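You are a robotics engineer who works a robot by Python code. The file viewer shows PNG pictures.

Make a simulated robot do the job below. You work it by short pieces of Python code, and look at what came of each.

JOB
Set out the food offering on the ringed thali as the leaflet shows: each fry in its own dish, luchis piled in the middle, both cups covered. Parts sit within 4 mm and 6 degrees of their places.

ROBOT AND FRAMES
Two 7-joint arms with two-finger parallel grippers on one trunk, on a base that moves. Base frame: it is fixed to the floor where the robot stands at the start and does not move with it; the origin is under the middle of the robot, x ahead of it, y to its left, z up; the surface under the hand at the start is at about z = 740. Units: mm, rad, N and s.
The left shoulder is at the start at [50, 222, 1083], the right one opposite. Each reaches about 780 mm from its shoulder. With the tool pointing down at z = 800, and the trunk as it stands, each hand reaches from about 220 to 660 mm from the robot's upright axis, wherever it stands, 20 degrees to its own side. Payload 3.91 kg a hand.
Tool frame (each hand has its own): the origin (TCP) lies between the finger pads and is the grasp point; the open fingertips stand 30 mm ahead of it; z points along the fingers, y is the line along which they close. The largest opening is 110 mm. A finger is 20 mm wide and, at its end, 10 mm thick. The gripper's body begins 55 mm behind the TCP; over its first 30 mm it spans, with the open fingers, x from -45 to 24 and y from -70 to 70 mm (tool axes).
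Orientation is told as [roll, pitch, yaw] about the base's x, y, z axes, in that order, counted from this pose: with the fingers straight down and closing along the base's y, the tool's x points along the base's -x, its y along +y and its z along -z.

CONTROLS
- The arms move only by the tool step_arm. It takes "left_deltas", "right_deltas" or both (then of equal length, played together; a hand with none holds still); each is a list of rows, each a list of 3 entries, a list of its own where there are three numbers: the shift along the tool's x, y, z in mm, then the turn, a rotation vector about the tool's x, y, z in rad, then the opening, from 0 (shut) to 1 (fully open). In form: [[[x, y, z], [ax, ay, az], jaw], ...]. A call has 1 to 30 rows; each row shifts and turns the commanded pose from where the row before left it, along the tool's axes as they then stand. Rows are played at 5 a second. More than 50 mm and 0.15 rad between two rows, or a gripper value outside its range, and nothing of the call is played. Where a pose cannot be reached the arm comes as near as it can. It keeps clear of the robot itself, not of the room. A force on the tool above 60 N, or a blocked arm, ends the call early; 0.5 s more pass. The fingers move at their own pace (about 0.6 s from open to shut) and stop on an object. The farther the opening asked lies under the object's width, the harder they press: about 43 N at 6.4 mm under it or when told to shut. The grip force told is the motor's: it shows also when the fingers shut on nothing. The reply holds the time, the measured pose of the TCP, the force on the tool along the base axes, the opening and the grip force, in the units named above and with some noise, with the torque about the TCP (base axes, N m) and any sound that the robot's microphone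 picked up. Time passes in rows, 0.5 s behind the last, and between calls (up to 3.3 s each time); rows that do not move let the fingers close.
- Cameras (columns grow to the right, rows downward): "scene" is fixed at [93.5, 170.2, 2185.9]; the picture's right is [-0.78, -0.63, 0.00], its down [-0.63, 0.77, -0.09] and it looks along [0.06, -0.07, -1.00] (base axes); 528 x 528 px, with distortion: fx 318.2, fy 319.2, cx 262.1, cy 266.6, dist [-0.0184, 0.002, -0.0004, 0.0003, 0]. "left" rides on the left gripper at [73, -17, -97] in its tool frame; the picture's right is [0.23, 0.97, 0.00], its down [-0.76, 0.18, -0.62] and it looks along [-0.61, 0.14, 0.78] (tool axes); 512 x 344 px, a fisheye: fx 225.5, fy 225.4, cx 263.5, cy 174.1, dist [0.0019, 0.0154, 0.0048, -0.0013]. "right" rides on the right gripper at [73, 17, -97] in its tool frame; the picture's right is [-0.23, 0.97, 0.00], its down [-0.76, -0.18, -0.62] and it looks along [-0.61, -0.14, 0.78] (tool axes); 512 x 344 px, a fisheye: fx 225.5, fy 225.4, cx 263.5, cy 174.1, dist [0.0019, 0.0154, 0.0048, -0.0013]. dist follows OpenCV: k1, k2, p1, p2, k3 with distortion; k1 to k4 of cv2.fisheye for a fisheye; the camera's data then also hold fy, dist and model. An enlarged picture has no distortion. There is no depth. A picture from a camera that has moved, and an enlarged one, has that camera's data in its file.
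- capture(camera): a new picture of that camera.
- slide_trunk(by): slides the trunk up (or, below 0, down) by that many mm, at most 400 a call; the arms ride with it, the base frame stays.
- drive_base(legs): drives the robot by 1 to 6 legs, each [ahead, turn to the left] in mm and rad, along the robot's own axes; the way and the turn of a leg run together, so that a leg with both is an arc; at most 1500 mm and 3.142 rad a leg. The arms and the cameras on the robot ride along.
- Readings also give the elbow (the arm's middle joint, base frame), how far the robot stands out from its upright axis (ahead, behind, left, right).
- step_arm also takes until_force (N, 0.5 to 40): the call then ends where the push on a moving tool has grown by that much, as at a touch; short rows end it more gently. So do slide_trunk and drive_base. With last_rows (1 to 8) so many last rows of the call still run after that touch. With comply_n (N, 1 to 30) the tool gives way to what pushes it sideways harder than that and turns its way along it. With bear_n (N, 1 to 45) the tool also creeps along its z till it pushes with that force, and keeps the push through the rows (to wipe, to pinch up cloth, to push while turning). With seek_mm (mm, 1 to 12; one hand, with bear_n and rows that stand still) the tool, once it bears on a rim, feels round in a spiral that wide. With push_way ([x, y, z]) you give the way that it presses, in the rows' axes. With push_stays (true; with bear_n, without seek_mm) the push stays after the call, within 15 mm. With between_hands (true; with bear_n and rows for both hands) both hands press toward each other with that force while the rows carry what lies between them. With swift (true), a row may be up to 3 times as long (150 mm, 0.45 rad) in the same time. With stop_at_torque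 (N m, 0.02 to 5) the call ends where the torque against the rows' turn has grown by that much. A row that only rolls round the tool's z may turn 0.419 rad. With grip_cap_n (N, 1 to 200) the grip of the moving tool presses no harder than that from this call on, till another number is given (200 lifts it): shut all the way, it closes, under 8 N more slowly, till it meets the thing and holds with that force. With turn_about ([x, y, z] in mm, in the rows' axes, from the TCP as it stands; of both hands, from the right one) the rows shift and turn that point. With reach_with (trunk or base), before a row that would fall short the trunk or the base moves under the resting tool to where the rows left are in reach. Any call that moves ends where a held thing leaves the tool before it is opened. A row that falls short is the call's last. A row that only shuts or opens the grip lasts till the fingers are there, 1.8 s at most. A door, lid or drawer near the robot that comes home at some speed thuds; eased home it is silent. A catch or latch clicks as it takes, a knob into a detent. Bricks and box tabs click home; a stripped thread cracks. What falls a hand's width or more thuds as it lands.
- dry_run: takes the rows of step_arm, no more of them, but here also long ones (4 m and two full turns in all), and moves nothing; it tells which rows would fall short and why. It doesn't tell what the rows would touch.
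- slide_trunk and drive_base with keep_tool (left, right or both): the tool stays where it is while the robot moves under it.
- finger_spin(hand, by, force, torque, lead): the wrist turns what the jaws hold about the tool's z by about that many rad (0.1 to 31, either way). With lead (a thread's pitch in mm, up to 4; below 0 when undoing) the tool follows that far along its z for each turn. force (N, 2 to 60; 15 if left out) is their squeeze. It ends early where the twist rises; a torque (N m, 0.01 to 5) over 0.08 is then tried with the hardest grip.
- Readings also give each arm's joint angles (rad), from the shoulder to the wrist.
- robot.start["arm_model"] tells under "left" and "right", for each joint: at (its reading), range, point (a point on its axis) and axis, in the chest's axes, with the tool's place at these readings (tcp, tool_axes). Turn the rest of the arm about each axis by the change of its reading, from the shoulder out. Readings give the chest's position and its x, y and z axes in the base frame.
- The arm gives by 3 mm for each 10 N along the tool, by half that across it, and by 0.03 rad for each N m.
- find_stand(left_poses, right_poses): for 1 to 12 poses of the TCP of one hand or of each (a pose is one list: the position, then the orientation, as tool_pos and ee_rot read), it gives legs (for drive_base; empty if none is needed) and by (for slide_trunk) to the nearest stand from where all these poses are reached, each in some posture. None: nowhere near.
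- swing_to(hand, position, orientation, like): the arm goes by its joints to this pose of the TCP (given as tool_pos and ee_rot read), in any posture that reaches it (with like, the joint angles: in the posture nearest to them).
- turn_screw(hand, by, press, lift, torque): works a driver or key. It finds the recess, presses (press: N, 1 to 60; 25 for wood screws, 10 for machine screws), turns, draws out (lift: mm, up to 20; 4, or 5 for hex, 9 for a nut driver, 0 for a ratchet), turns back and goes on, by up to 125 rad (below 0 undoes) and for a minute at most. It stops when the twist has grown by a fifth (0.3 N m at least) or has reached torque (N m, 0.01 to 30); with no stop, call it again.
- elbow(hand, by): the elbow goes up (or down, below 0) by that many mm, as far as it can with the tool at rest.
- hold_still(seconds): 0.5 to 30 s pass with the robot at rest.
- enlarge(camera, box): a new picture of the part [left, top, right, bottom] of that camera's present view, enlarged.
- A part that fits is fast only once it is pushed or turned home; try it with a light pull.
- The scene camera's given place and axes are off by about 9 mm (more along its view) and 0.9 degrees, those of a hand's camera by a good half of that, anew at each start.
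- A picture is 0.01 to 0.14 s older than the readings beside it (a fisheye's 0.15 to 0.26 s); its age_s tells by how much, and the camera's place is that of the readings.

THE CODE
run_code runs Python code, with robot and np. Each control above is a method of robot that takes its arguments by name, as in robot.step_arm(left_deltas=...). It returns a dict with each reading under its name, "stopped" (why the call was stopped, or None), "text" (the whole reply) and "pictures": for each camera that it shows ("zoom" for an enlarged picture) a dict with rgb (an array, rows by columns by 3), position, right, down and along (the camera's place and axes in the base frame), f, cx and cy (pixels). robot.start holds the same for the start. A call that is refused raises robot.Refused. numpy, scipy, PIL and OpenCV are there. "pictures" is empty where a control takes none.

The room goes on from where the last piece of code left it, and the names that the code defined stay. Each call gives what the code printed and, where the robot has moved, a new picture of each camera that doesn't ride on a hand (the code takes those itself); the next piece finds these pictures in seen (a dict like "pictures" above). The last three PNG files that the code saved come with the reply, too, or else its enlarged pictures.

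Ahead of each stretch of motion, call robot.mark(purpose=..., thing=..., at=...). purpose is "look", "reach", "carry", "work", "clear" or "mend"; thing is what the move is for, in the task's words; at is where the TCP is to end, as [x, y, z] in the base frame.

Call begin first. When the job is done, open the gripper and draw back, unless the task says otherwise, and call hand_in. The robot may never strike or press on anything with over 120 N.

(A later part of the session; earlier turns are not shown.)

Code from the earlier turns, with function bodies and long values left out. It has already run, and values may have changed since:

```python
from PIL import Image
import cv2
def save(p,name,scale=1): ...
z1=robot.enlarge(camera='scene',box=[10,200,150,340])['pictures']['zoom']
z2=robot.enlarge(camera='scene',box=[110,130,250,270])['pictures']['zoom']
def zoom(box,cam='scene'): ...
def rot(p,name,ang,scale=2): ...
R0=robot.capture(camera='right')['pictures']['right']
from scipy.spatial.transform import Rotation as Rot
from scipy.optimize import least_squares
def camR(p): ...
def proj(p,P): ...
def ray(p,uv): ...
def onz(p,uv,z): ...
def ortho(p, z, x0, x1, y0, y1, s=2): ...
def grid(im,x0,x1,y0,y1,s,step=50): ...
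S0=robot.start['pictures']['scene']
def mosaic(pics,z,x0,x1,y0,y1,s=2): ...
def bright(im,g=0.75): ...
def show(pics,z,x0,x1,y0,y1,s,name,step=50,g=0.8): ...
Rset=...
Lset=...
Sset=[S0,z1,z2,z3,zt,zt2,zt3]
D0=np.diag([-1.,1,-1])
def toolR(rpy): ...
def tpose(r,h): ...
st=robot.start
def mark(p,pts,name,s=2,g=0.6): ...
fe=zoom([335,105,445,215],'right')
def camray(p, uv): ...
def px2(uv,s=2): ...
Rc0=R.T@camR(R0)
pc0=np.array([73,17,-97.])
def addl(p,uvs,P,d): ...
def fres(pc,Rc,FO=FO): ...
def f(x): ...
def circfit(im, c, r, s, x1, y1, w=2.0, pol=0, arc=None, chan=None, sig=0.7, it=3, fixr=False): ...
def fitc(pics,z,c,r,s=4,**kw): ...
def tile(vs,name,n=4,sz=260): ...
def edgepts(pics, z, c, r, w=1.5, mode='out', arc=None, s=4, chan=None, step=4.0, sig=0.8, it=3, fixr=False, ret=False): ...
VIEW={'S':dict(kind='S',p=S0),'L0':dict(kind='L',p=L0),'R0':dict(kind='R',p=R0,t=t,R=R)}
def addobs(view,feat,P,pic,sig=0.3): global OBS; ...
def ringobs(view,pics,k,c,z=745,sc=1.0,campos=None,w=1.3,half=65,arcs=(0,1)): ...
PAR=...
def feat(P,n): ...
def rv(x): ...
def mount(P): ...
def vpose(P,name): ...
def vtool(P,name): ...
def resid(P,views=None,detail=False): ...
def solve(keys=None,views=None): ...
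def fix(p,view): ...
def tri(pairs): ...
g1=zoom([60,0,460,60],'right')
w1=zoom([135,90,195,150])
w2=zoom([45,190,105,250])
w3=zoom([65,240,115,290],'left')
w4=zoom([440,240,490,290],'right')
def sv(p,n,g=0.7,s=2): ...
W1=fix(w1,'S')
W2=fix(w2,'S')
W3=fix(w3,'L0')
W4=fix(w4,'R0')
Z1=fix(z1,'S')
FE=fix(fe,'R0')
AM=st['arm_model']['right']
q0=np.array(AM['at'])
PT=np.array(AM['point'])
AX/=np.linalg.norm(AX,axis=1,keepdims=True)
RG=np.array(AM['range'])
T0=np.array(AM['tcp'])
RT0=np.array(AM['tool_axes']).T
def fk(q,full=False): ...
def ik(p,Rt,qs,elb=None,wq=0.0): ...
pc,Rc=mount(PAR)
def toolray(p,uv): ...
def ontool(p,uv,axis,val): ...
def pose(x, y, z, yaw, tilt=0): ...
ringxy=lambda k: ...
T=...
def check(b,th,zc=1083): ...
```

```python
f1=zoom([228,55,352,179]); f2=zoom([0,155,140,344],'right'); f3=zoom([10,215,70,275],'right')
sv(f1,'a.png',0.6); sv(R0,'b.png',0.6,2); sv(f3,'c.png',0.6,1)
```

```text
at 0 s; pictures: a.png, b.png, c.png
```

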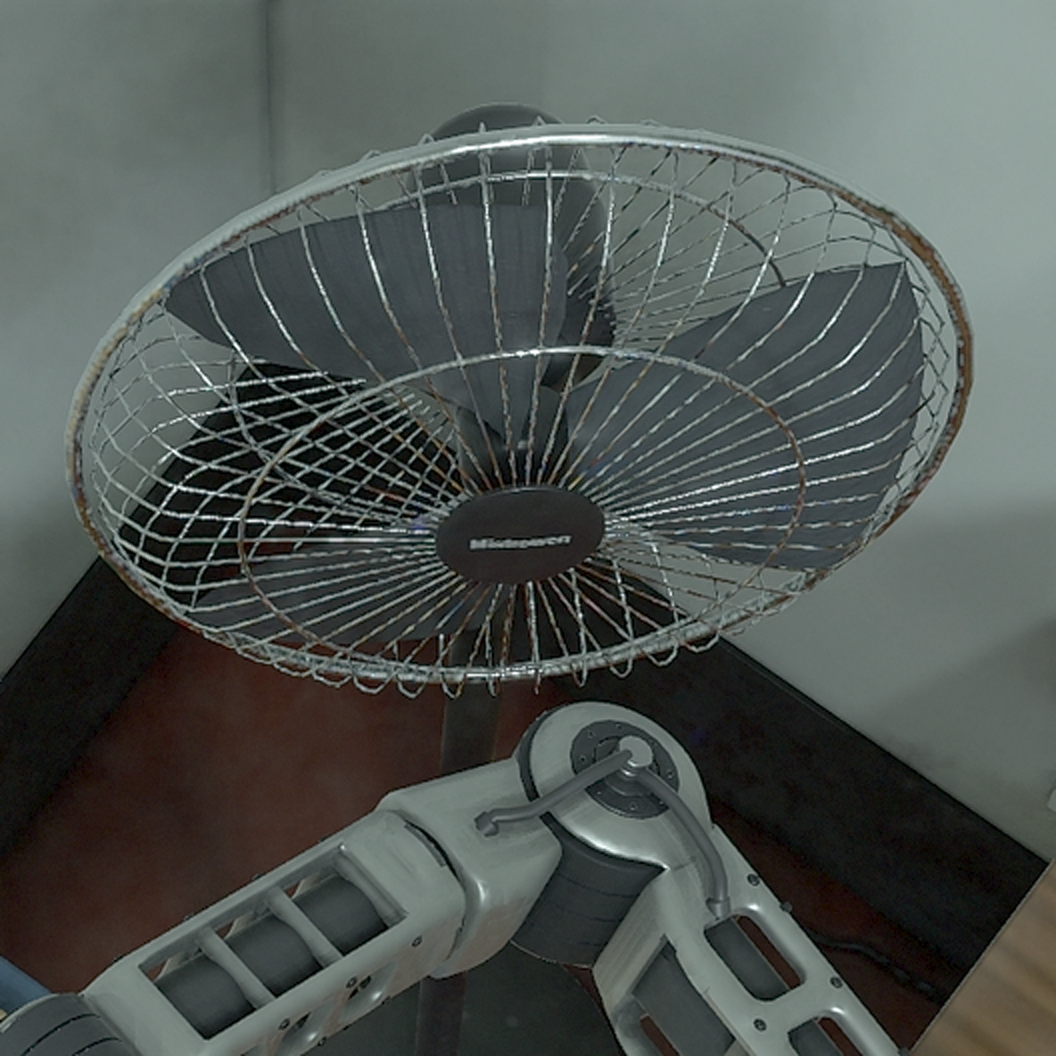

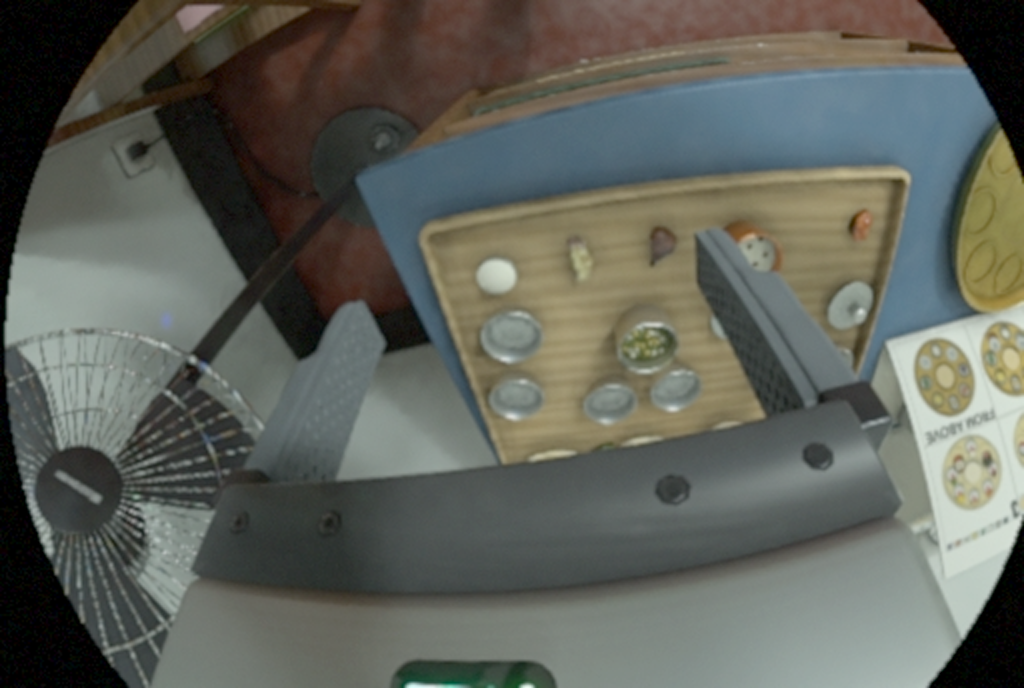

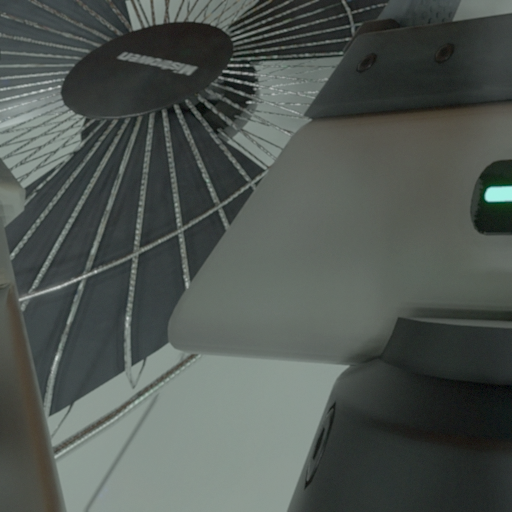

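```python
F1=fix(f1,'S'); RR0=fix(R0,'R0')
hub,e=tri([(F1,px2([(520,542)])),(RR0,px2([(79,487)]))]); print(hub,e)
rimS=px2([(75,450),(150,300),(330,185),(560,132),(760,155),(900,225),(965,360),(900,515),(700,635),(500,675),(300,655),(150,595)])
rimR=px2([(20,342),(90,329),(150,338),(200,360),(245,400)])
def frim(x):
    c=x[:3]; n=np.array([np.cos(x[3])*np.cos(x[4]),np.sin(x[3])*np.cos(x[4]),np.sin(x[4])]); o=[]
    for p,uv in((F1,rimS),(RR0,rimR)):
        d=ray(p,uv); X=p['position']+d*(((c-p['position'])@n)/(d@n))[:,None]; o+=list(np.linalg.norm(X-c,axis=1)-x[5])
    return np.r_[o,np.cross(hub-c,n)]
q=least_squares(frim,np.r_[hub+[40,-40,0],2.3,0,210]); print(q.x,np.degrees(q.x[3:5]),np.abs(q.fun).max())
fc_=q.x[:3]; fn=np.array([np.cos(q.x[3])*np.cos(q.x[4]),np.sin(q.x[3])*np.cos(q.x[4]),np.sin(q.x[4])]); fr=q.x[5]; fh=(hub-fc_)@fn; print(fh)
u=np.cross(fn,[0,0,1]); u/=np.linalg.norm(u); v=np.cross(fn,u)
FAN=np.array([fc_+fr*k*(np.cos(a)*u+np.sin(a)*v)+fn*fh*(1-k**6)**.4 for k in np.linspace(0,1,21) for a in np.arange(0,6.28,0.1)])
def drive(legs,b=(0,0,0)):
    x,y,h=b; out=[]
    for d,a in legs:
        for i in range(60):
            h+=a/120; x+=d/60*np.cos(h); y+=d/60*np.sin(h); h+=a/120; out.append((x,y,h))
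    return np.array(out)
def clear(legs):
    P=drive(legs); r={'fan':1e9,'hip':1e9,'knee':1e9}
    for x,y,h in P:
        Rb=rv([0,0,h]); o=np.array([x,y,0])
        el=o+Rb@[337,-302,1076]; r['fan']=min(r['fan'],np.linalg.norm(FAN-el,axis=1).min()-70)
        for c in ([-138,-167,0],[-170,-120,0],[-30,-167,0],[60,-165,0]):
            w=o+Rb@c
            if w[0]<185: r['hip']=min(r['hip'],w[1]-(-207-0.03*(179-w[0])))
        for c in ([198,-165,0],[198,165,0],[150,-208,0]):
            w=o+Rb@c; r['knee']=min(r['knee'],(402-0.044*w[1])-w[0])
    return P[-1],{k:round(v,1) for k,v in r.items()}
print(clear([[0,0]]))
print(clear([[157,np.pi/2],[186,0],[0,-np.radians(48)]]))
print(clear([[-120,-0.35],[330,1.5],[160,-0.42]]))
```

```text
[ 466.99 -431.44  988.12] [0.6, 0.6]
[ 496.77 -467.15  985.66    2.3     0.    205.88] [131.81   0.21] 4.2033070518608895
46.47341928028785
(array([0., 0., 0.]), {'fan': np.float64(113.6), 'hip': np.float64(45.6), 'knee': np.float64(196.7)})
(array([ 99.95, 285.95,   0.73]), {'fan': np.float64(113.4), 'hip': np.float64(11.7), 'knee': np.float64(31.5)})
(array([252.36, 265.85,   0.73]), {'fan': np.float64(114.7), 'hip': np.float64(30.0), 'knee': np.float64(-120.0)})
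at 0 s; pictures: none, as the robot has not moved
```

```python
g3=zoom([0,0,300,30],'left'); sv(g3,'a.png',0.5); print({k:v for k,v in g3.items() if k!='rgb'})
g4=zoom([262,270,332,340]); sv(g4,'b.png',0.6)
G3=fix(g3,'L0')
show([G3],100,-500,400,-450,450,1.1,'c.png',100,0.5);
```

```text
{'position': array([ 307.3,  248.6, 1129.9]), 'right': array([-0.23,  0.97, -0.  ]), 'down': array([0.76, 0.18, 0.62]), 'along': array([ 0.61,  0.14, -0.78]), 'f': 218.0, 'cx': 467.3, 'cy': 467.3, 'age_s': 0.167}
at 0 s; pictures: a.png, b.png, c.png
```

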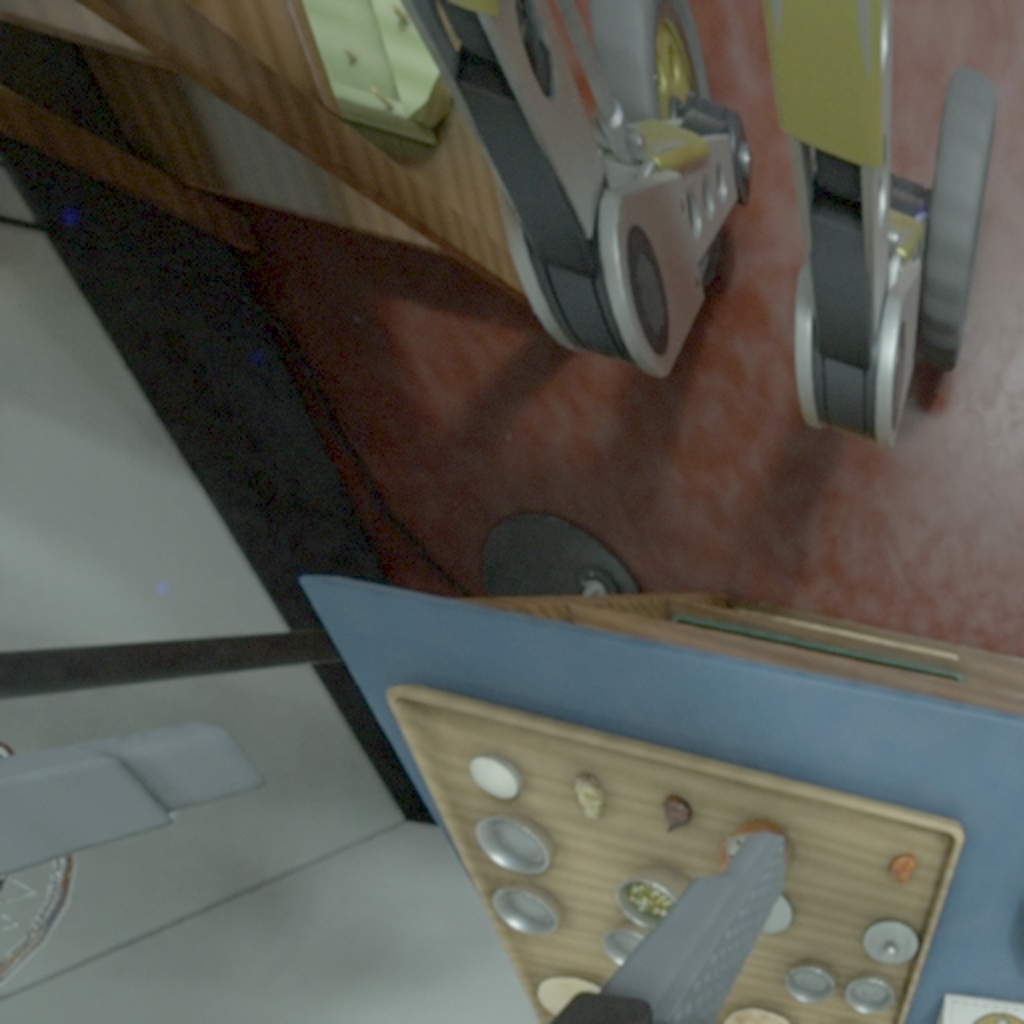

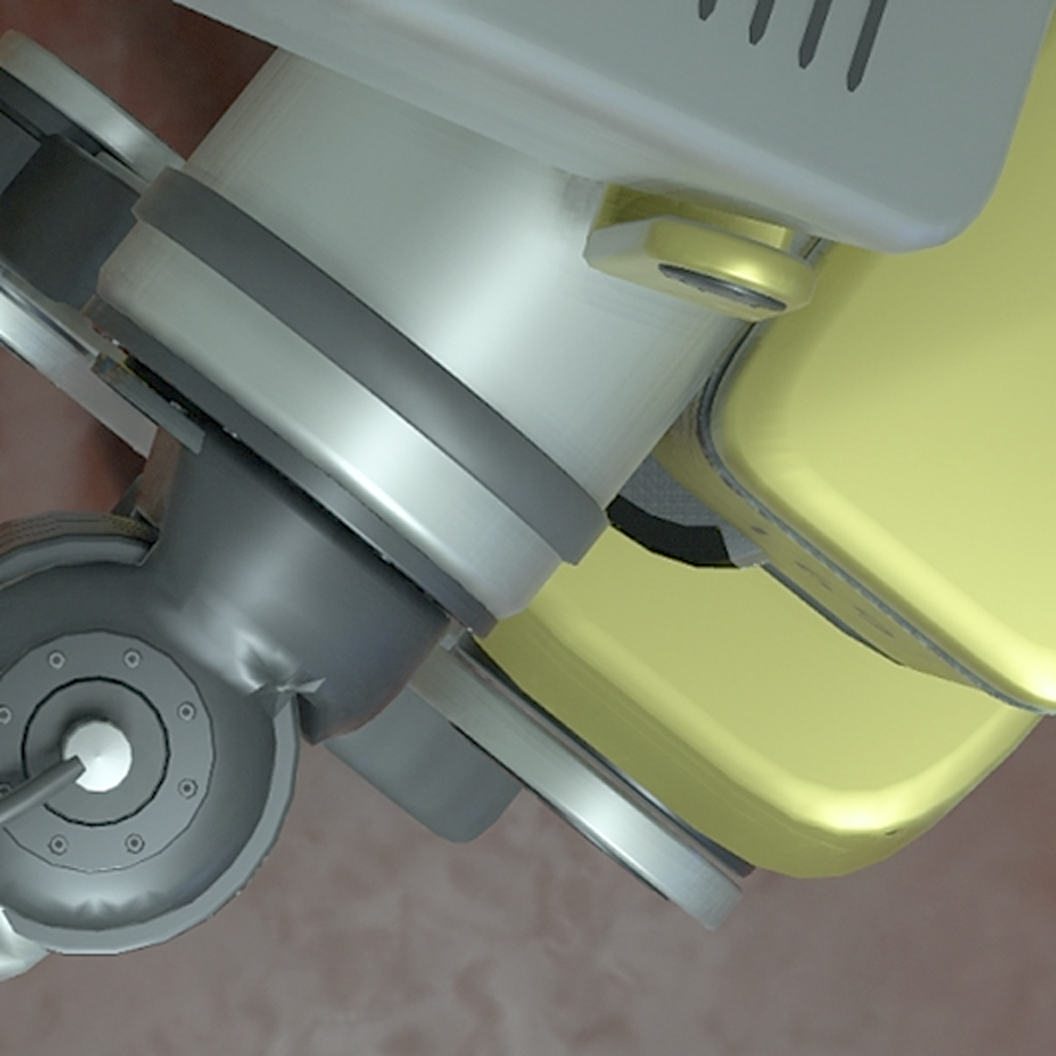

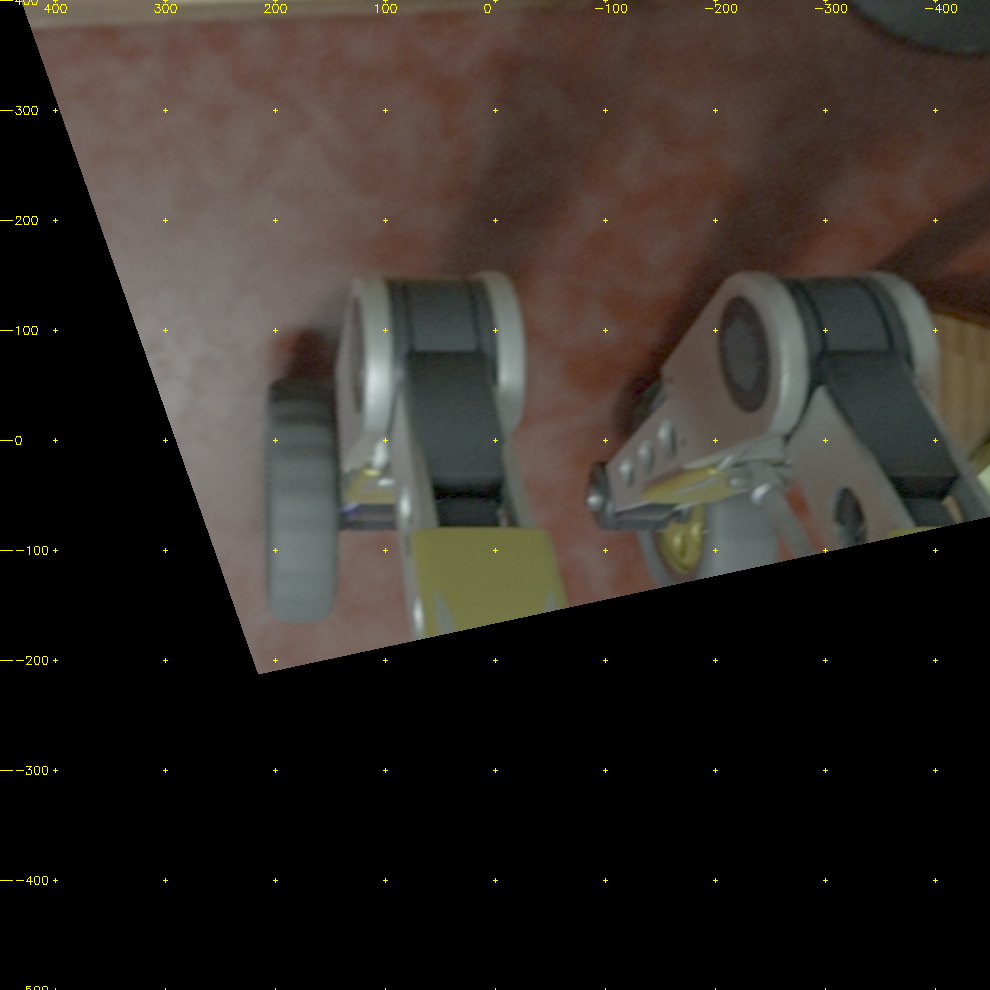

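```python
from scipy.optimize import minimize
def margins(legs):
    P=drive(legs); c,s_=np.cos(P[:,2]),np.sin(P[:,2])
    def W(p): return P[:,0]+c*p[0]-s_*p[1], P[:,1]+s_*p[0]+c*p[1]
    def side(p):
        x,y=W(p); return np.min(y+207+0.03*(179-x)+np.maximum(x-185,0)*2)
    hip=min(side(p) for p in([-138,-167],[-170,-120],[-30,-167],[40,-165])); tail=side([-293,-90])
    knee=min(np.min(402-0.044*W(p)[1]-W(p)[0]) for p in([198,-165],[198,165],[60,-208]))
    return hip,tail,knee,P[-1]
goal=np.array([108,284,np.radians(42)])
def L(x): return [[x[0]*100,x[1]],[x[2]*100,x[3]],[x[4]*100,x[5]]]
for tl in (5,-100):
    cons=[{'type':'eq','fun':lambda x:(margins(L(x))[3]-goal)/[100,100,1]},{'type':'ineq','fun':lambda x:(np.array(margins(L(x))[:3])-[32,tl,25])/100}]
    o=minimize(lambda x:sum(np.hypot(x[2*i],2*x[2*i+1]) for i in range(3)),[-2,-.5,2.5,1.5,1.5,-.3],constraints=cons,method='SLSQP')
    print(np.round(L(o.x),3).tolist(),o.fun,margins(L(o.x)),clear(L(o.x)))
```

```text
[[-527.152, -1.172], [477.59, 1.857], [159.918, 0.047]] 13.421624518669608 (np.float64(45.79777904607675), np.float64(137.3029180343848), np.float64(24.993572199544303), array([106.72, 279.75,   0.73])) (array([106.72, 279.75,   0.73]), {'fan': np.float64(118.7), 'hip': np.float64(44.2), 'knee': np.float64(25.0)})
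[[-454.243, -0.992], [402.907, 1.366], [160.346, 0.335]] 11.562167403930196 (np.float64(45.806578911442315), np.float64(118.27669208413923), np.float64(28.230519910519945), array([108.14, 176.4 ,   0.71])) (array([108.14, 176.4 ,   0.71]), {'fan': np.float64(118.0), 'hip': np.float64(44.2), 'knee': np.float64(28.2)})
at 0 s; pictures: none, as the robot has not moved
```

```python
def arcend(b,d,a):
    x,y,h=b
    if abs(a)<1e-6: return np.array([x+d*np.cos(h),y+d*np.sin(h),h])
    r=d/a; return np.array([x+r*(np.sin(h+a)-np.sin(h)),y-r*(np.cos(h+a)-np.cos(h)),h+a])
res=[]
for d1 in (0,-40,-80,-120,-160,-200,-250):
  for a1 in ((0,) if d1==0 else (0,-.15,-.3,-.45,-.6)):
    b1=arcend((0,0,0),d1,a1)
    for Rr in (60,100,140,180,220,260):
      for R3 in (0,60,150):
        def g(x):
            b=arcend(b1,Rr*(x[0]-a1),x[0]-a1); b=arcend(b,x[1],0); b=arcend(b,R3*abs(goal[2]-x[0]),goal[2]-x[0]); return b[:2]-goal[:2]
        o=least_squares(g,[1.3,100])
        if o.cost>0.1 or o.x[1]<0: continue
        legs=[[d1,a1],[Rr*(o.x[0]-a1),o.x[0]-a1],[o.x[1],0],[R3*abs(goal[2]-o.x[0]),goal[2]-o.x[0]]]
        m=margins(legs); res.append((sum(abs(d)+150*abs(a) for d,a in legs),m[:3],legs))
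for hm,tm in ((15,-999),(25,-999),(32,-20),(32,10)):
    r=sorted([r for r in res if r[1][0]>hm and r[1][1]>tm and r[1][2]>15],key=lambda r:r[0])[:2]
    for x in r: print(hm,tm,round(x[0]),np.round(x[1]),np.round(x[2],2).tolist())
```

```text
15 -999 696 [ 15. -33.  24.] [[-120.0, 0.0], [102.73, 1.03], [275.39, 0.0], [0.0, -0.29]]
15 -999 700 [ 15. -33.  24.] [[-120.0, 0.0], [103.73, 1.04], [256.4, 0.0], [18.26, -0.3]]
25 -999 773 [ 27. -20.  24.] [[-160.0, -0.15], [108.39, 1.08], [289.33, 0.0], [0.0, -0.2]]
25 -999 774 [ 27. -20.  24.] [[-160.0, -0.15], [108.83, 1.09], [276.67, 0.0], [12.31, -0.21]]
32 -20 820 [39. -4. 24.] [[-200.0, -0.3], [64.44, 1.07], [343.08, 0.0], [0.0, -0.04]]
32 -20 820 [39. -4. 24.] [[-200.0, -0.3], [64.45, 1.07], [340.6, 0.0], [2.47, -0.04]]
32 10 862 [37. 12. 24.] [[-200.0, -0.15], [201.76, 1.12], [233.42, 0.0], [0.0, -0.24]]
32 10 864 [37. 12. 24.] [[-200.0, -0.15], [203.16, 1.13], [217.44, 0.0], [14.74, -0.25]]
at 0 s; pictures: none, as the robot has not moved
```

```python
SS=fix(S0,'S')
for z in (750,900,1050): print(z,onz(SS,[(375,122),(440,165),(385,160),(440,198)],z)[:,:2].round(0).tolist())
def g(x): 
    b=arcend(arcend(arcend((0,0,0),-220,-0.3),x[0],goal[2]+0.3),x[1],0); return b[:2]-goal[:2]
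o=least_squares(g,[100,300]); legs=[[-220,-0.3],[o.x[0],goal[2]+0.3],[o.x[1],0]]; print(legs,margins(legs),clear(legs))
P=drive(legs); E=np.array([[x,y,0]+rv([0,0,h])@[337,-302,1076] for x,y,h in P]); print(E[E[:,1].argmin()])
E=np.array([[x,y,0]+rv([0,0,h])@[216,469,1100] for x,y,h in P]); print(E[-1])
```

```text
750 [[213.0, -790.0], [-148.0, -811.0], [66.0, -670.0], [-239.0, -684.0]]
900 [[201.0, -689.0], [-122.0, -708.0], [69.0, -582.0], [-204.0, -594.0]]
1050 [[189.0, -588.0], [-96.0, -605.0], [72.0, -494.0], [-168.0, -504.0]]
[[-220, -0.3], [np.float64(64.72823704510819), np.float64(1.0330382858376184)], [np.float64(355.6125301589137), 0]] (np.float64(42.88425406626272), np.float64(4.894391552674875), np.float64(23.520010544815136), array([108.  , 284.  ,   0.73])) (array([108.  , 284.  ,   0.73]), {'fan': np.float64(115.9), 'hip': np.float64(42.9), 'knee': np.float64(23.5)})
[  15.99 -355.35 1076.  ]
[ -45.3   777.07 1100.  ]
at 0 s; pictures: none, as the robot has not moved
```

```python
LOG=[]
def rep(r,keys=('t','right_tool_pos','right_ee_rot','right_force','right_width','right_finger_force','right_joint angles','right_elbow','robot x, y, heading','chest position')):
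    global last
    last=r; LOG.append({k:v for k,v in r.items() if k!='pictures'})
    print('stopped:',r['stopped'],'|',' '.join('%s=%s'%(k.replace('right_',''),r.get(k)) for k in keys))
    for k in r:
        if 'sound' in k or 'heard' in k: print(k,r[k])
robot.mark(purpose='reach',thing='the first dish (stand before tray and thali)',at=[436,516,1002])
r=robot.drive_base(legs=[[-220,-0.3],[65,1.033]]); rep(r); print(r['text'])
b=np.array(r['robot x, y, heading']); d=goal[:2]-b[:2]; print(b,np.linalg.norm(d),np.arctan2(d[1],d[0]))
dist=np.linalg.norm(d); a=2*(np.arctan2(d[1],d[0])-b[2])
if r['stopped'] is None and abs(a)<0.08 and abs(dist-355)<25:
    r=robot.drive_base(legs=[[float(dist),float(a)]]); rep(r); print(r['text'])
```

```text
stopped: None | t=4.4 tool_pos=[170.8, 283.3, 1002.8] ee_rot=[0.0, -0.001, 0.75] force=[0.0, -0.3, 0.0] width=109.9 finger_force=0.0 joint angles=[1.51, 0.335, -1.131, 1.747, -1.555, 1.993, -1.738] elbow=[293.9, 55.1, 1074.7] robot x, y, heading=[-154.2, 46.1, 0.752] chest position=[-155.7, 45.3, 1082.2]
t: 4.4
left_tool_pos: [-54.4, 499.8, 1031.9]
left_ee_rot: [-0.001, 0.001, 0.75]
left_force: [0.9, 0.5, -0.8]
left_moment: [-0.02, -0.01, -0.01]
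left_width: 110.2
left_finger_force: 0.0
left_joint angles: [1.644, 1.035, -1.175, 1.944, -1.354, 1.981, -2.18]
left_elbow: [-318.6, 537.2, 1100.2]
right_tool_pos: [170.8, 283.3, 1002.8]
right_ee_rot: [0.0, -0.001, 0.75]
right_force: [0.0, -0.3, 0.0]
right_moment: [-0.01, 0.0, 0.01]
right_width: 109.9
right_finger_force: 0.0
right_joint angles: [1.51, 0.335, -1.131, 1.747, -1.555, 1.993, -1.738]
right_elbow: [293.9, 55.1, 1074.7]
trunk travel left (down, up): [-325.0, 157.0]
robot x, y, heading: [-154.2, 46.1, 0.752]
stands out: [445.0, 293.0, 538.0, 367.0]
chest position: [-155.7, 45.3, 1082.2]
chest axes: [[0.7329, 0.6804, 0.0], [-0.6804, 0.7329, 0.0002], [0.0001, -0.0002, 1.0]]
[-154.2    46.1     0.75] 354.0413111488545 0.7368460681756799
stopped: stopped in leg 1: the robot was blocked (the scanner: something stands in the base's way); the commanded pose is now the measured one | t=10.9 tool_pos=[420.9, 495.9, 1002.4] ee_rot=[0.001, -0.002, 0.722] force=[0.1, -0.9, 0.3] width=109.9 finger_force=0.0 joint angles=[1.51, 0.335, -1.131, 1.747, -1.555, 1.993, -1.738] elbow=[541.6, 262.8, 1071.9] robot x, y, heading=[91.2, 266.3, 0.723] chest position=[88.8, 266.9, 1082.3]
t: 10.9
left_tool_pos: [201.9, 716.8, 1033.2]
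left_ee_rot: [-0.001, 0.0, 0.72]
left_force: [-0.8, 0.0, -0.8]
left_moment: [0.0, -0.01, 0.0]
left_width: 110.2
left_finger_force: 0.0
left_joint angles: [1.644, 1.035, -1.175, 1.944, -1.354, 1.981, -2.18]
left_elbow: [-57.4, 763.9, 1101.9]
right_tool_pos: [420.9, 495.9, 1002.4]
right_ee_rot: [0.001, -0.002, 0.722]
right_force: [0.1, -0.9, 0.3]
right_moment: [-0.02, 0.0, 0.03]
right_width: 109.9
right_finger_force: 0.0
right_joint angles: [1.51, 0.335, -1.131, 1.747, -1.555, 1.993, -1.738]
right_elbow: [541.6, 262.8, 1071.9]
trunk travel left (down, up): [-325.0, 157.0]
robot x, y, heading: [91.2, 266.3, 0.723]
stands out: [445.0, 293.0, 538.0, 367.0]
chest position: [88.8, 266.9, 1082.3]
chest axes: [[0.7514, 0.6599, 0.0], [-0.6599, 0.7514, 0.0], [0.0, 0.0, 1.0]]
stops so far: 1
stopped in leg 1: the robot was blocked (the scanner: something stands in the base's way); the commanded pose is now the measured one
at 11 s; pictures: scene
```

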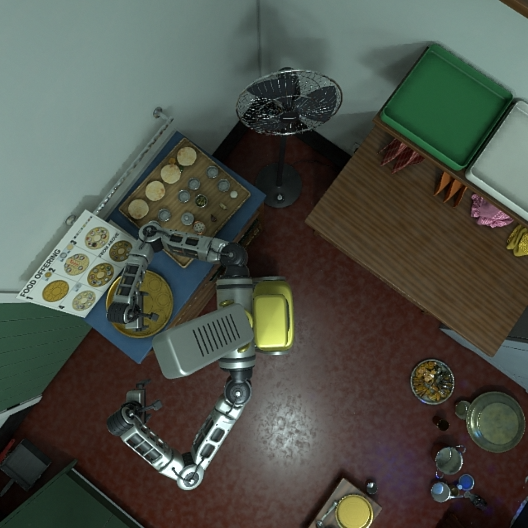

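```python
S1=seen['scene']
St=[zoom([112,135,200,223]),zoom([165,135,253,223]),zoom([112,180,200,268]),zoom([165,180,253,268])]
R1=robot.capture(camera='right')['pictures']['right']
t1,Rt1=tpose(last,'right'); print(Rt1.T@(R1['position']-t1),(Rt1.T@camR(R1)).T.round(4))
sv(R1,'a.png',0.7)
show([fix(p,'S') for p in St],750,440,900,-190,310,2.2,'b.png');
L1=robot.capture(camera='left')['pictures']['left']; sv(L1,'c.png',0.7)
```

```text
[ 73.63  16.88 -98.63] [[-0.23  0.97  0.  ]
 [-0.76 -0.18 -0.62]
 [-0.61 -0.14  0.78]]
at 11 s; pictures: a.png, b.png, c.png
```

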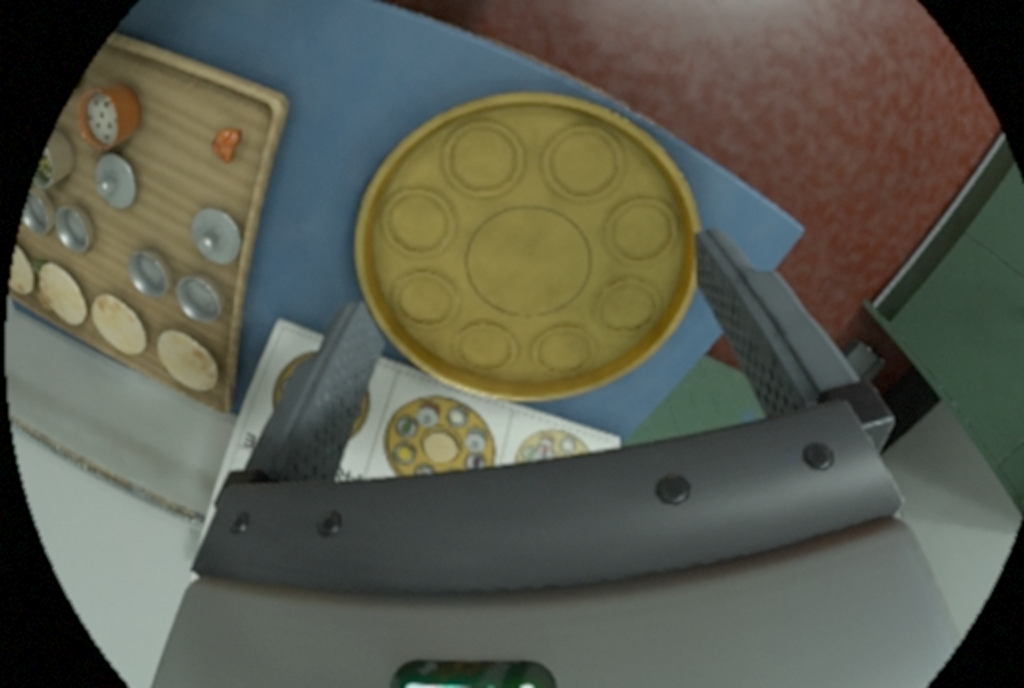

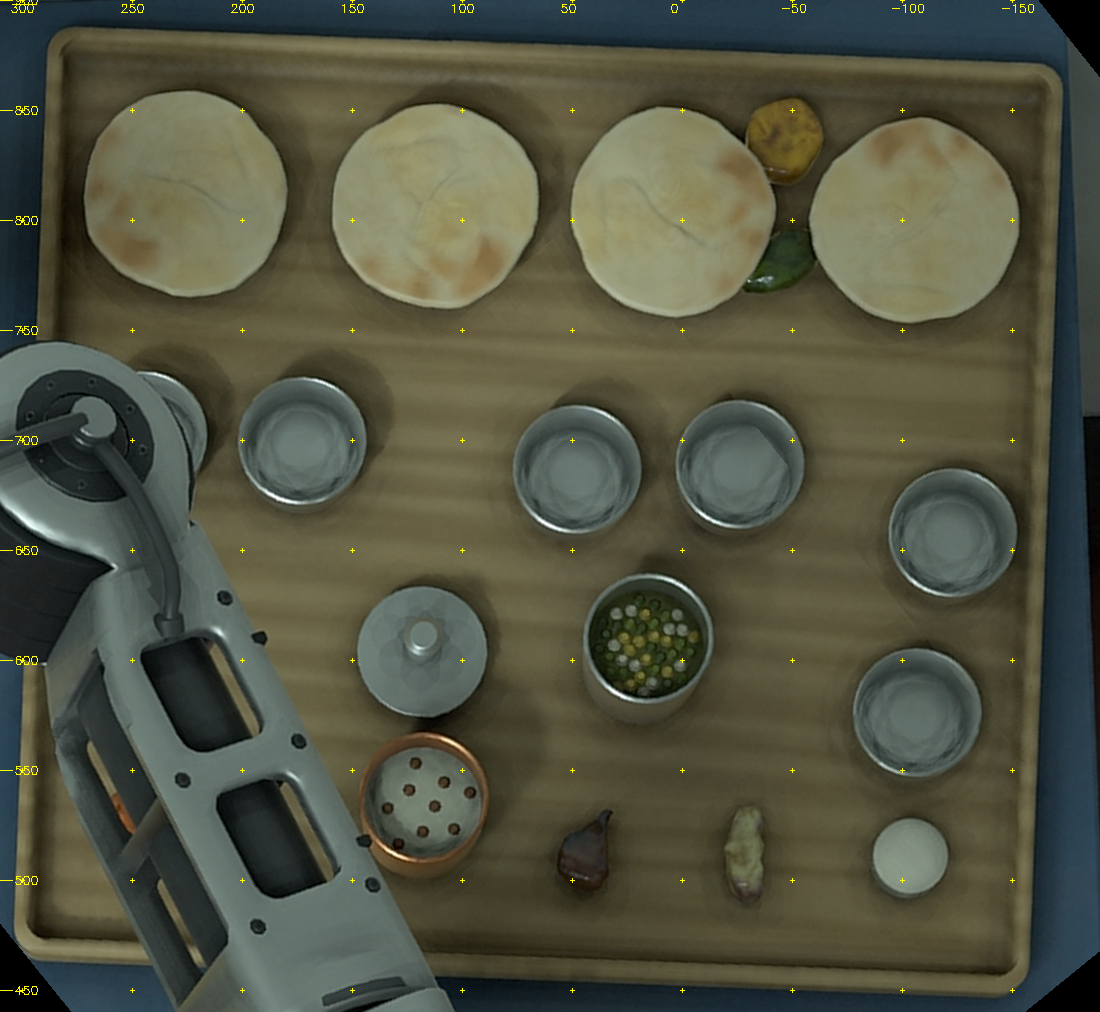

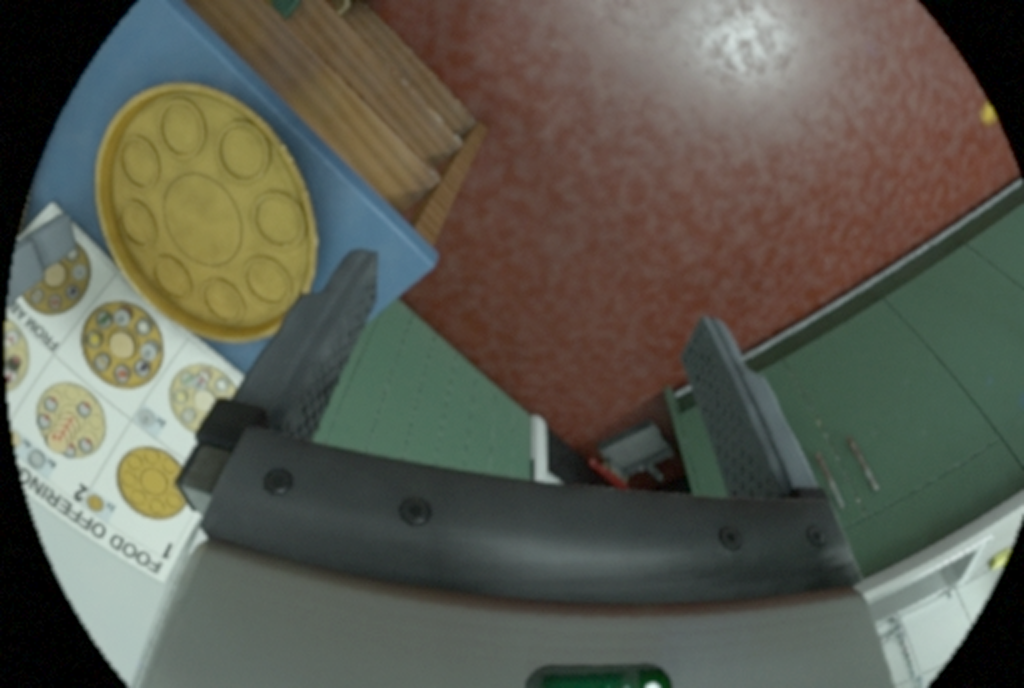

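```python
def newview(name,r=None):
    r=r or last
    p=robot.capture(camera='right')['pictures']['right']
    tt,RR=tpose(r,'right'); R2=camR(p)@Rc0.T
    RR=rv(0.5*Rot.from_matrix(R2@RR.T).as_rotvec())@RR
    t2=np.asarray(p['position'])-RR@pc0
    VIEW[name]=dict(kind='R',p=p,t=(tt+t2)/2,R=RR,sig=np.r_[[0.9]*3,[.0012]*3],z=[],w=r['right_width']); PAR['v_'+name]=np.zeros(6)
    return p
def zoomat(view,c,r,zs=(0,),minw=50):
    p=fix(VIEW[view]['p'],view); a=np.arange(0,6.28,0.4)
    uv=np.vstack([proj(p,np.c_[c[0]+r*np.cos(a),c[1]+r*np.sin(a),np.full(len(a),c[2]+dz)]) for dz in zs])
    lo=uv.min(0); hi=uv.max(0); m=(lo+hi)/2; h=np.maximum((hi-lo)/2,minw/2)
    H,W=p['rgb'].shape[:2]
    box=[max(0,m[0]-h[0]),max(0,m[1]-h[1]),min(W,m[0]+h[0]),min(H,m[1]+h[1])]
    z=zoom([int(round(b)) for b in box],{'R':'right','S':'scene','L':'left'}[VIEW[view]['kind']])
    VIEW[view].setdefault('z',[]).append(z)
    return z
def obsc(view,n,mode='out',arc=None,w=2.0,z=None,sig=0.3,**kw):
    c,r=feat(PAR,n); z=z or zoomat(view,c,r+8); f=fix(z,view)
    q,P,v=edgepts([f],c[2],c[:2],r,w=w,mode=mode,arc=arc,**kw); addobs(view,n,P,f,sig)
    print(view,n,'off',(q[:3]-np.r_[c[:2],r]).round(2),int(q[3])); return v
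def obsring(view,k,z=None,**kw):
    c,r=feat(PAR,'ri%d'%k); z=z or zoomat(view,c,38); return ringobs(view,[fix(z,view)],k,c[:2],z=c[2],**kw)
newview('R1'); vs=[]
vs.append(obsc('R1','mid','valley',w=8,it=6))
for n in 'AB': vs.append(obsc('R1',n,w=5,it=5))
tile(vs,'a.png',3,330)
```

```text
R1 mid off [1.96 2.65 0.04] 90
R1 A off [2.48 2.17 0.09] 88
R1 B off [2.41 2.06 0.03] 87
at 11 s; pictures: a.png
```

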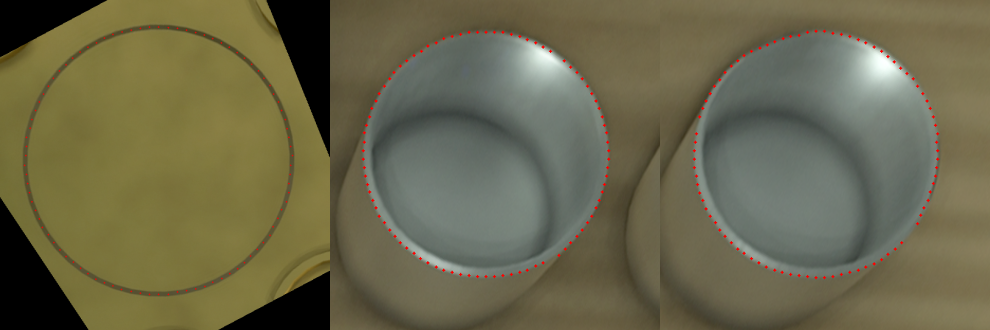

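```python
sd=solve(); vs=[]
for k in range(8): vs+=obsring('R1',k)[:1]
for n in 'CD': vs.append(obsc('R1',n,w=1.5))
vs.append(obsc('S','F',z=St[1],w=2))
PAR['cupC']=np.array([529.,120,781.4,28.8]); PAR['lid1']=np.r_[618,257,751.,29.4]; PAR['lid2']=np.r_[603,118.7,751.,29.4]
for n in ('cupC','lid1','lid2'): vs.append(obsc('R1',n,w=4,it=5))
tile(vs,'a.png',5,220)
lz1=zoomat('R1',(810,226,757),60); sv(lz1,'b.png',0.8)
lz2=zoomat('R1',(790,-20,757),70,minw=36); sv(lz2,'c.png',0.8)
```

```text
R1 C off [-0.55 -0.1   0.16] 77
R1 D off [-0.5  -0.14  0.16] 73
S F off [-0.03 -0.18 -0.06] 89
R1 cupC off [-0.52  1.2   0.06] 78
R1 lid1 off [2.37 0.22 0.36] 86
R1 lid2 off [ 2.45 -1.24  0.42] 72
at 11 s; pictures: a.png, b.png, c.png
```

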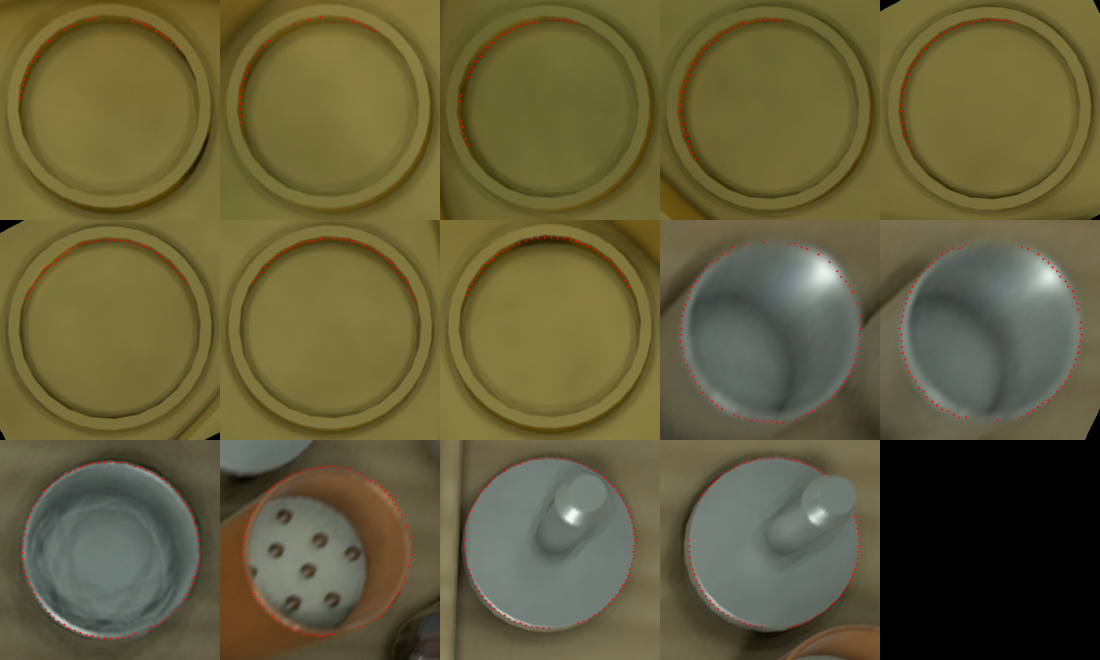

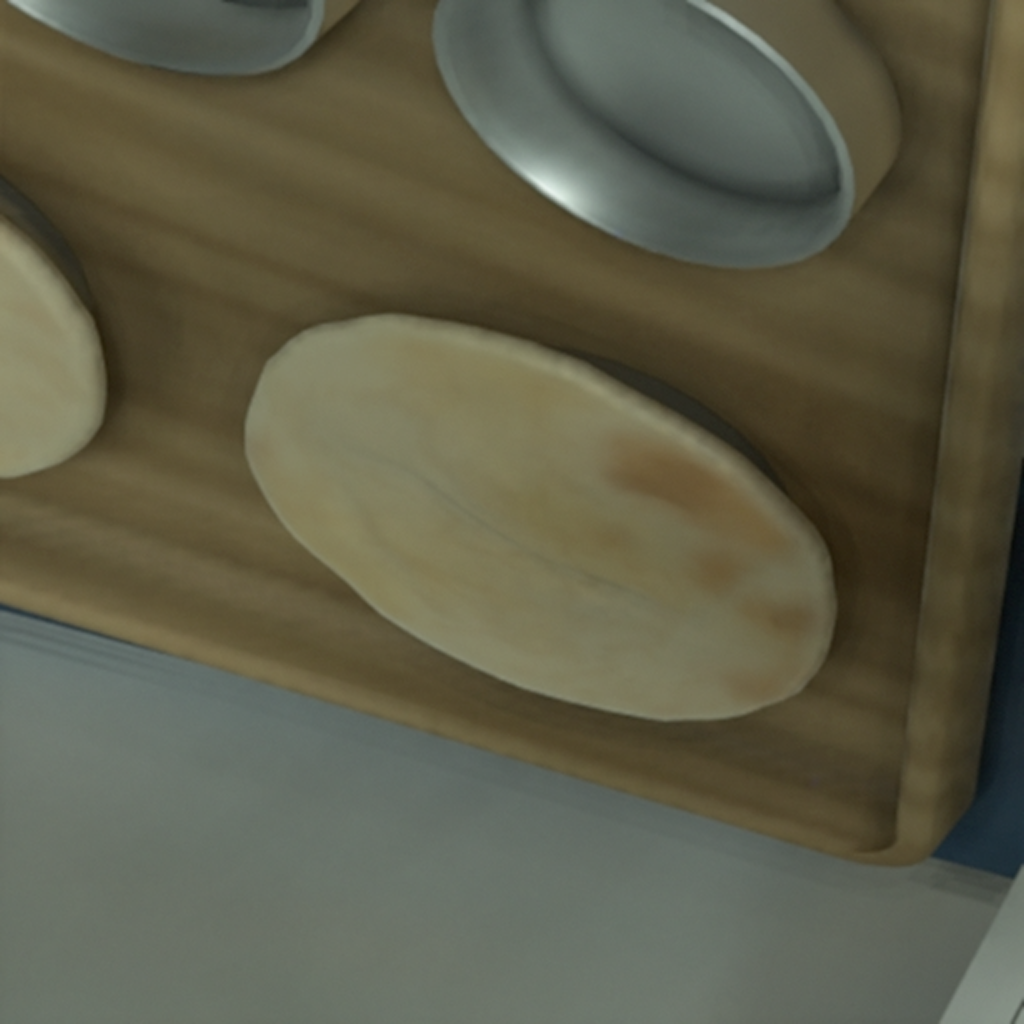

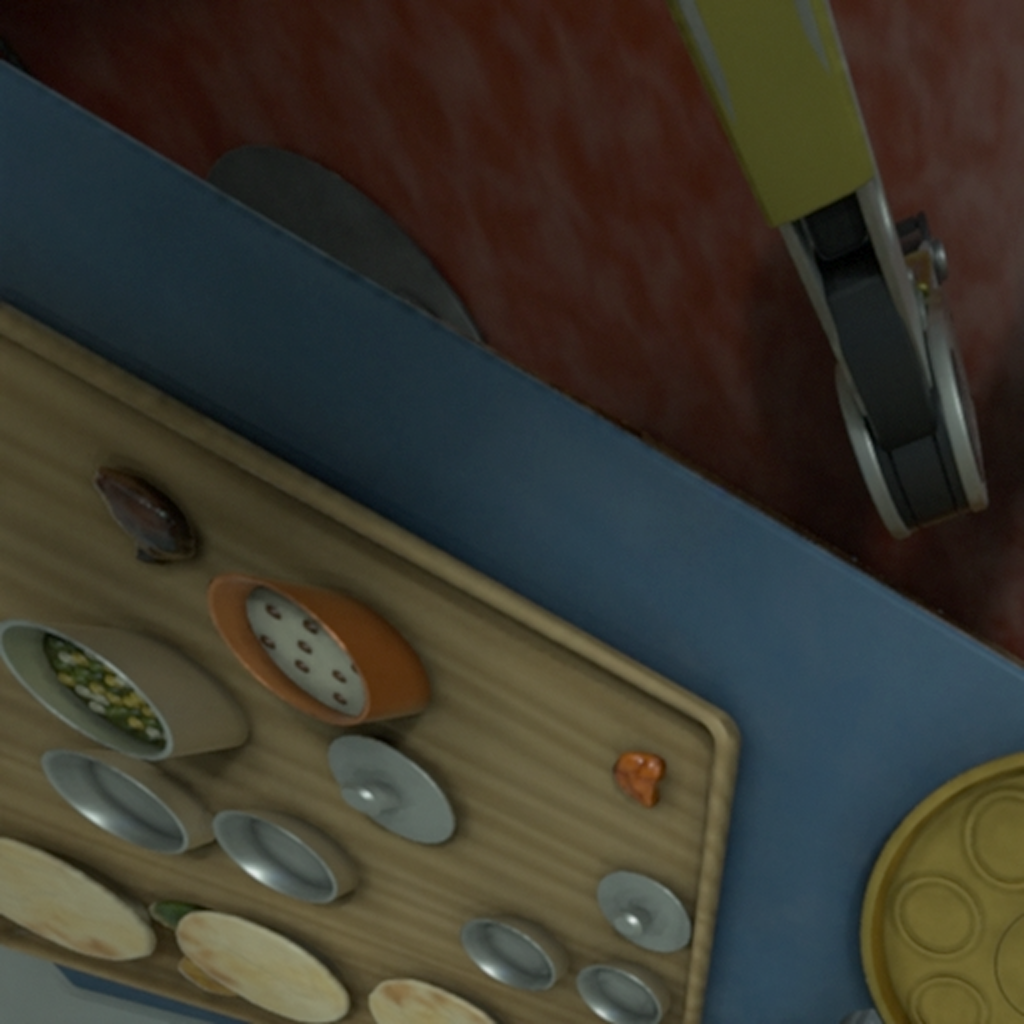

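```python
sd=solve()
for k in PAR: print(k,PAR[k].round(4) if k in('S','Rm','Lm') else PAR[k],sd[k])
print(np.degrees(PAR['th'][2]))
def circ3(sets,c,r,z,mode='out',w=2.5,arcs=None,chan=None,fixr=False,it=4):
    # joint fit of one level circle from several (already corrected) picture sets
    rays=[]; vs=[]
    for i,pics in enumerate(sets):
        q,P,v=edgepts(pics,z,c,r,w=w,mode=mode,arc=None if arcs is None else arcs[i],chan=chan,it=it,fixr=fixr); vs.append(v)
        o=np.asarray(pics[0]['position']); rays.append((o,P-o))
    def f(x): return np.concatenate([np.linalg.norm((o+D*((x[2]-o[2])/D[:,2])[:,None])[:,:2]-x[:2],axis=1)-x[3] for o,D in rays])
    q=least_squares(f,[c[0],c[1],z,r],loss='soft_l1',f_scale=0.3); return q.x,np.sqrt(np.mean(q.fun**2)),vs
SF=[fix(p,'S') for p in St]; S0F=[fix(p,'S') for p in Sset]; R0F=[fix(p,'R0') for p in Rset]; L0F=[fix(p,'L0') for p in Lset]
R1F=[fix(p,'R1') for p in VIEW['R1']['z']+[R1]]
show(SF,760,730,890,-190,310,2.2,'a.png'); show(R1F,760,730,890,-190,310,2.2,'b.png')
Image.fromarray(np.vstack([np.array(Image.open('a.png')),np.array(Image.open('b.png')),show(L0F,760,730,890,-190,310,2.2,'b.png')])).save('a.png')
show(R0F,746,470,620,-160,70,4.5,'b.png',10); show(L0F,746,470,620,-160,70,4.5,'c.png',10);
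```

```text
S [ 3.71 -2.91 -6.29  0.   -0.01 -0.  ] [2.19 2.56 3.47 0.   0.   0.  ]
Rm [-0.21  0.97  3.23  0.01 -0.    0.01] [0.43 0.31 0.73 0.   0.   0.  ]
Lm [-4.99 -5.14 -2.8  -0.01 -0.   -0.01] [0.86 0.84 1.03 0.   0.   0.  ]
v_R0 [ 0.53  0.65 -0.17 -0.   -0.    0.  ] [0.97 1.11 0.77 0.   0.   0.  ]
v_L0 [ 0.  0. -0.  0.  0.  0.] [1. 1. 1. 0. 0. 0.]
dish [761.26  28.97] [1.58 0.1 ]
th [519.9  548.85   0.05 103.14 743.98  54.94  27.59  31.01] [1.18 1.15 0.   0.33 1.63 0.18 0.1  0.11]
pad [ 9.65 55.1 ] [0.1 0.3]
A [698.2  246.39] [1.47 0.93]
B [695.43 174.45] [1.48 0.98]
C [682.17  50.19] [1.5  1.16]
D [684.5  -23.33] [1.57 1.32]
E [ 653.82 -119.41] [1.59 1.54]
F [ 572.51 -103.46] [1.39 1.45]
cupS [599.23  19.94 779.54  28.86] [1.35 1.15 1.55 0.12]
cupC [528.1  120.41 780.63  28.81] [1.11 0.94 1.54 0.12]
lid1 [617.45 258.76 752.74  29.51] [1.27 0.85 1.61 0.12]
lid2 [603.   119.92 752.85  29.51] [1.27 0.98 1.61 0.11]
v_R1 [-0.28 -0.25  0.31  0.    0.   -0.  ] [0.85 0.91 0.75 0.   0.   0.  ]
3.123591096578241
at 11 s; pictures: a.png, b.png, c.png
```

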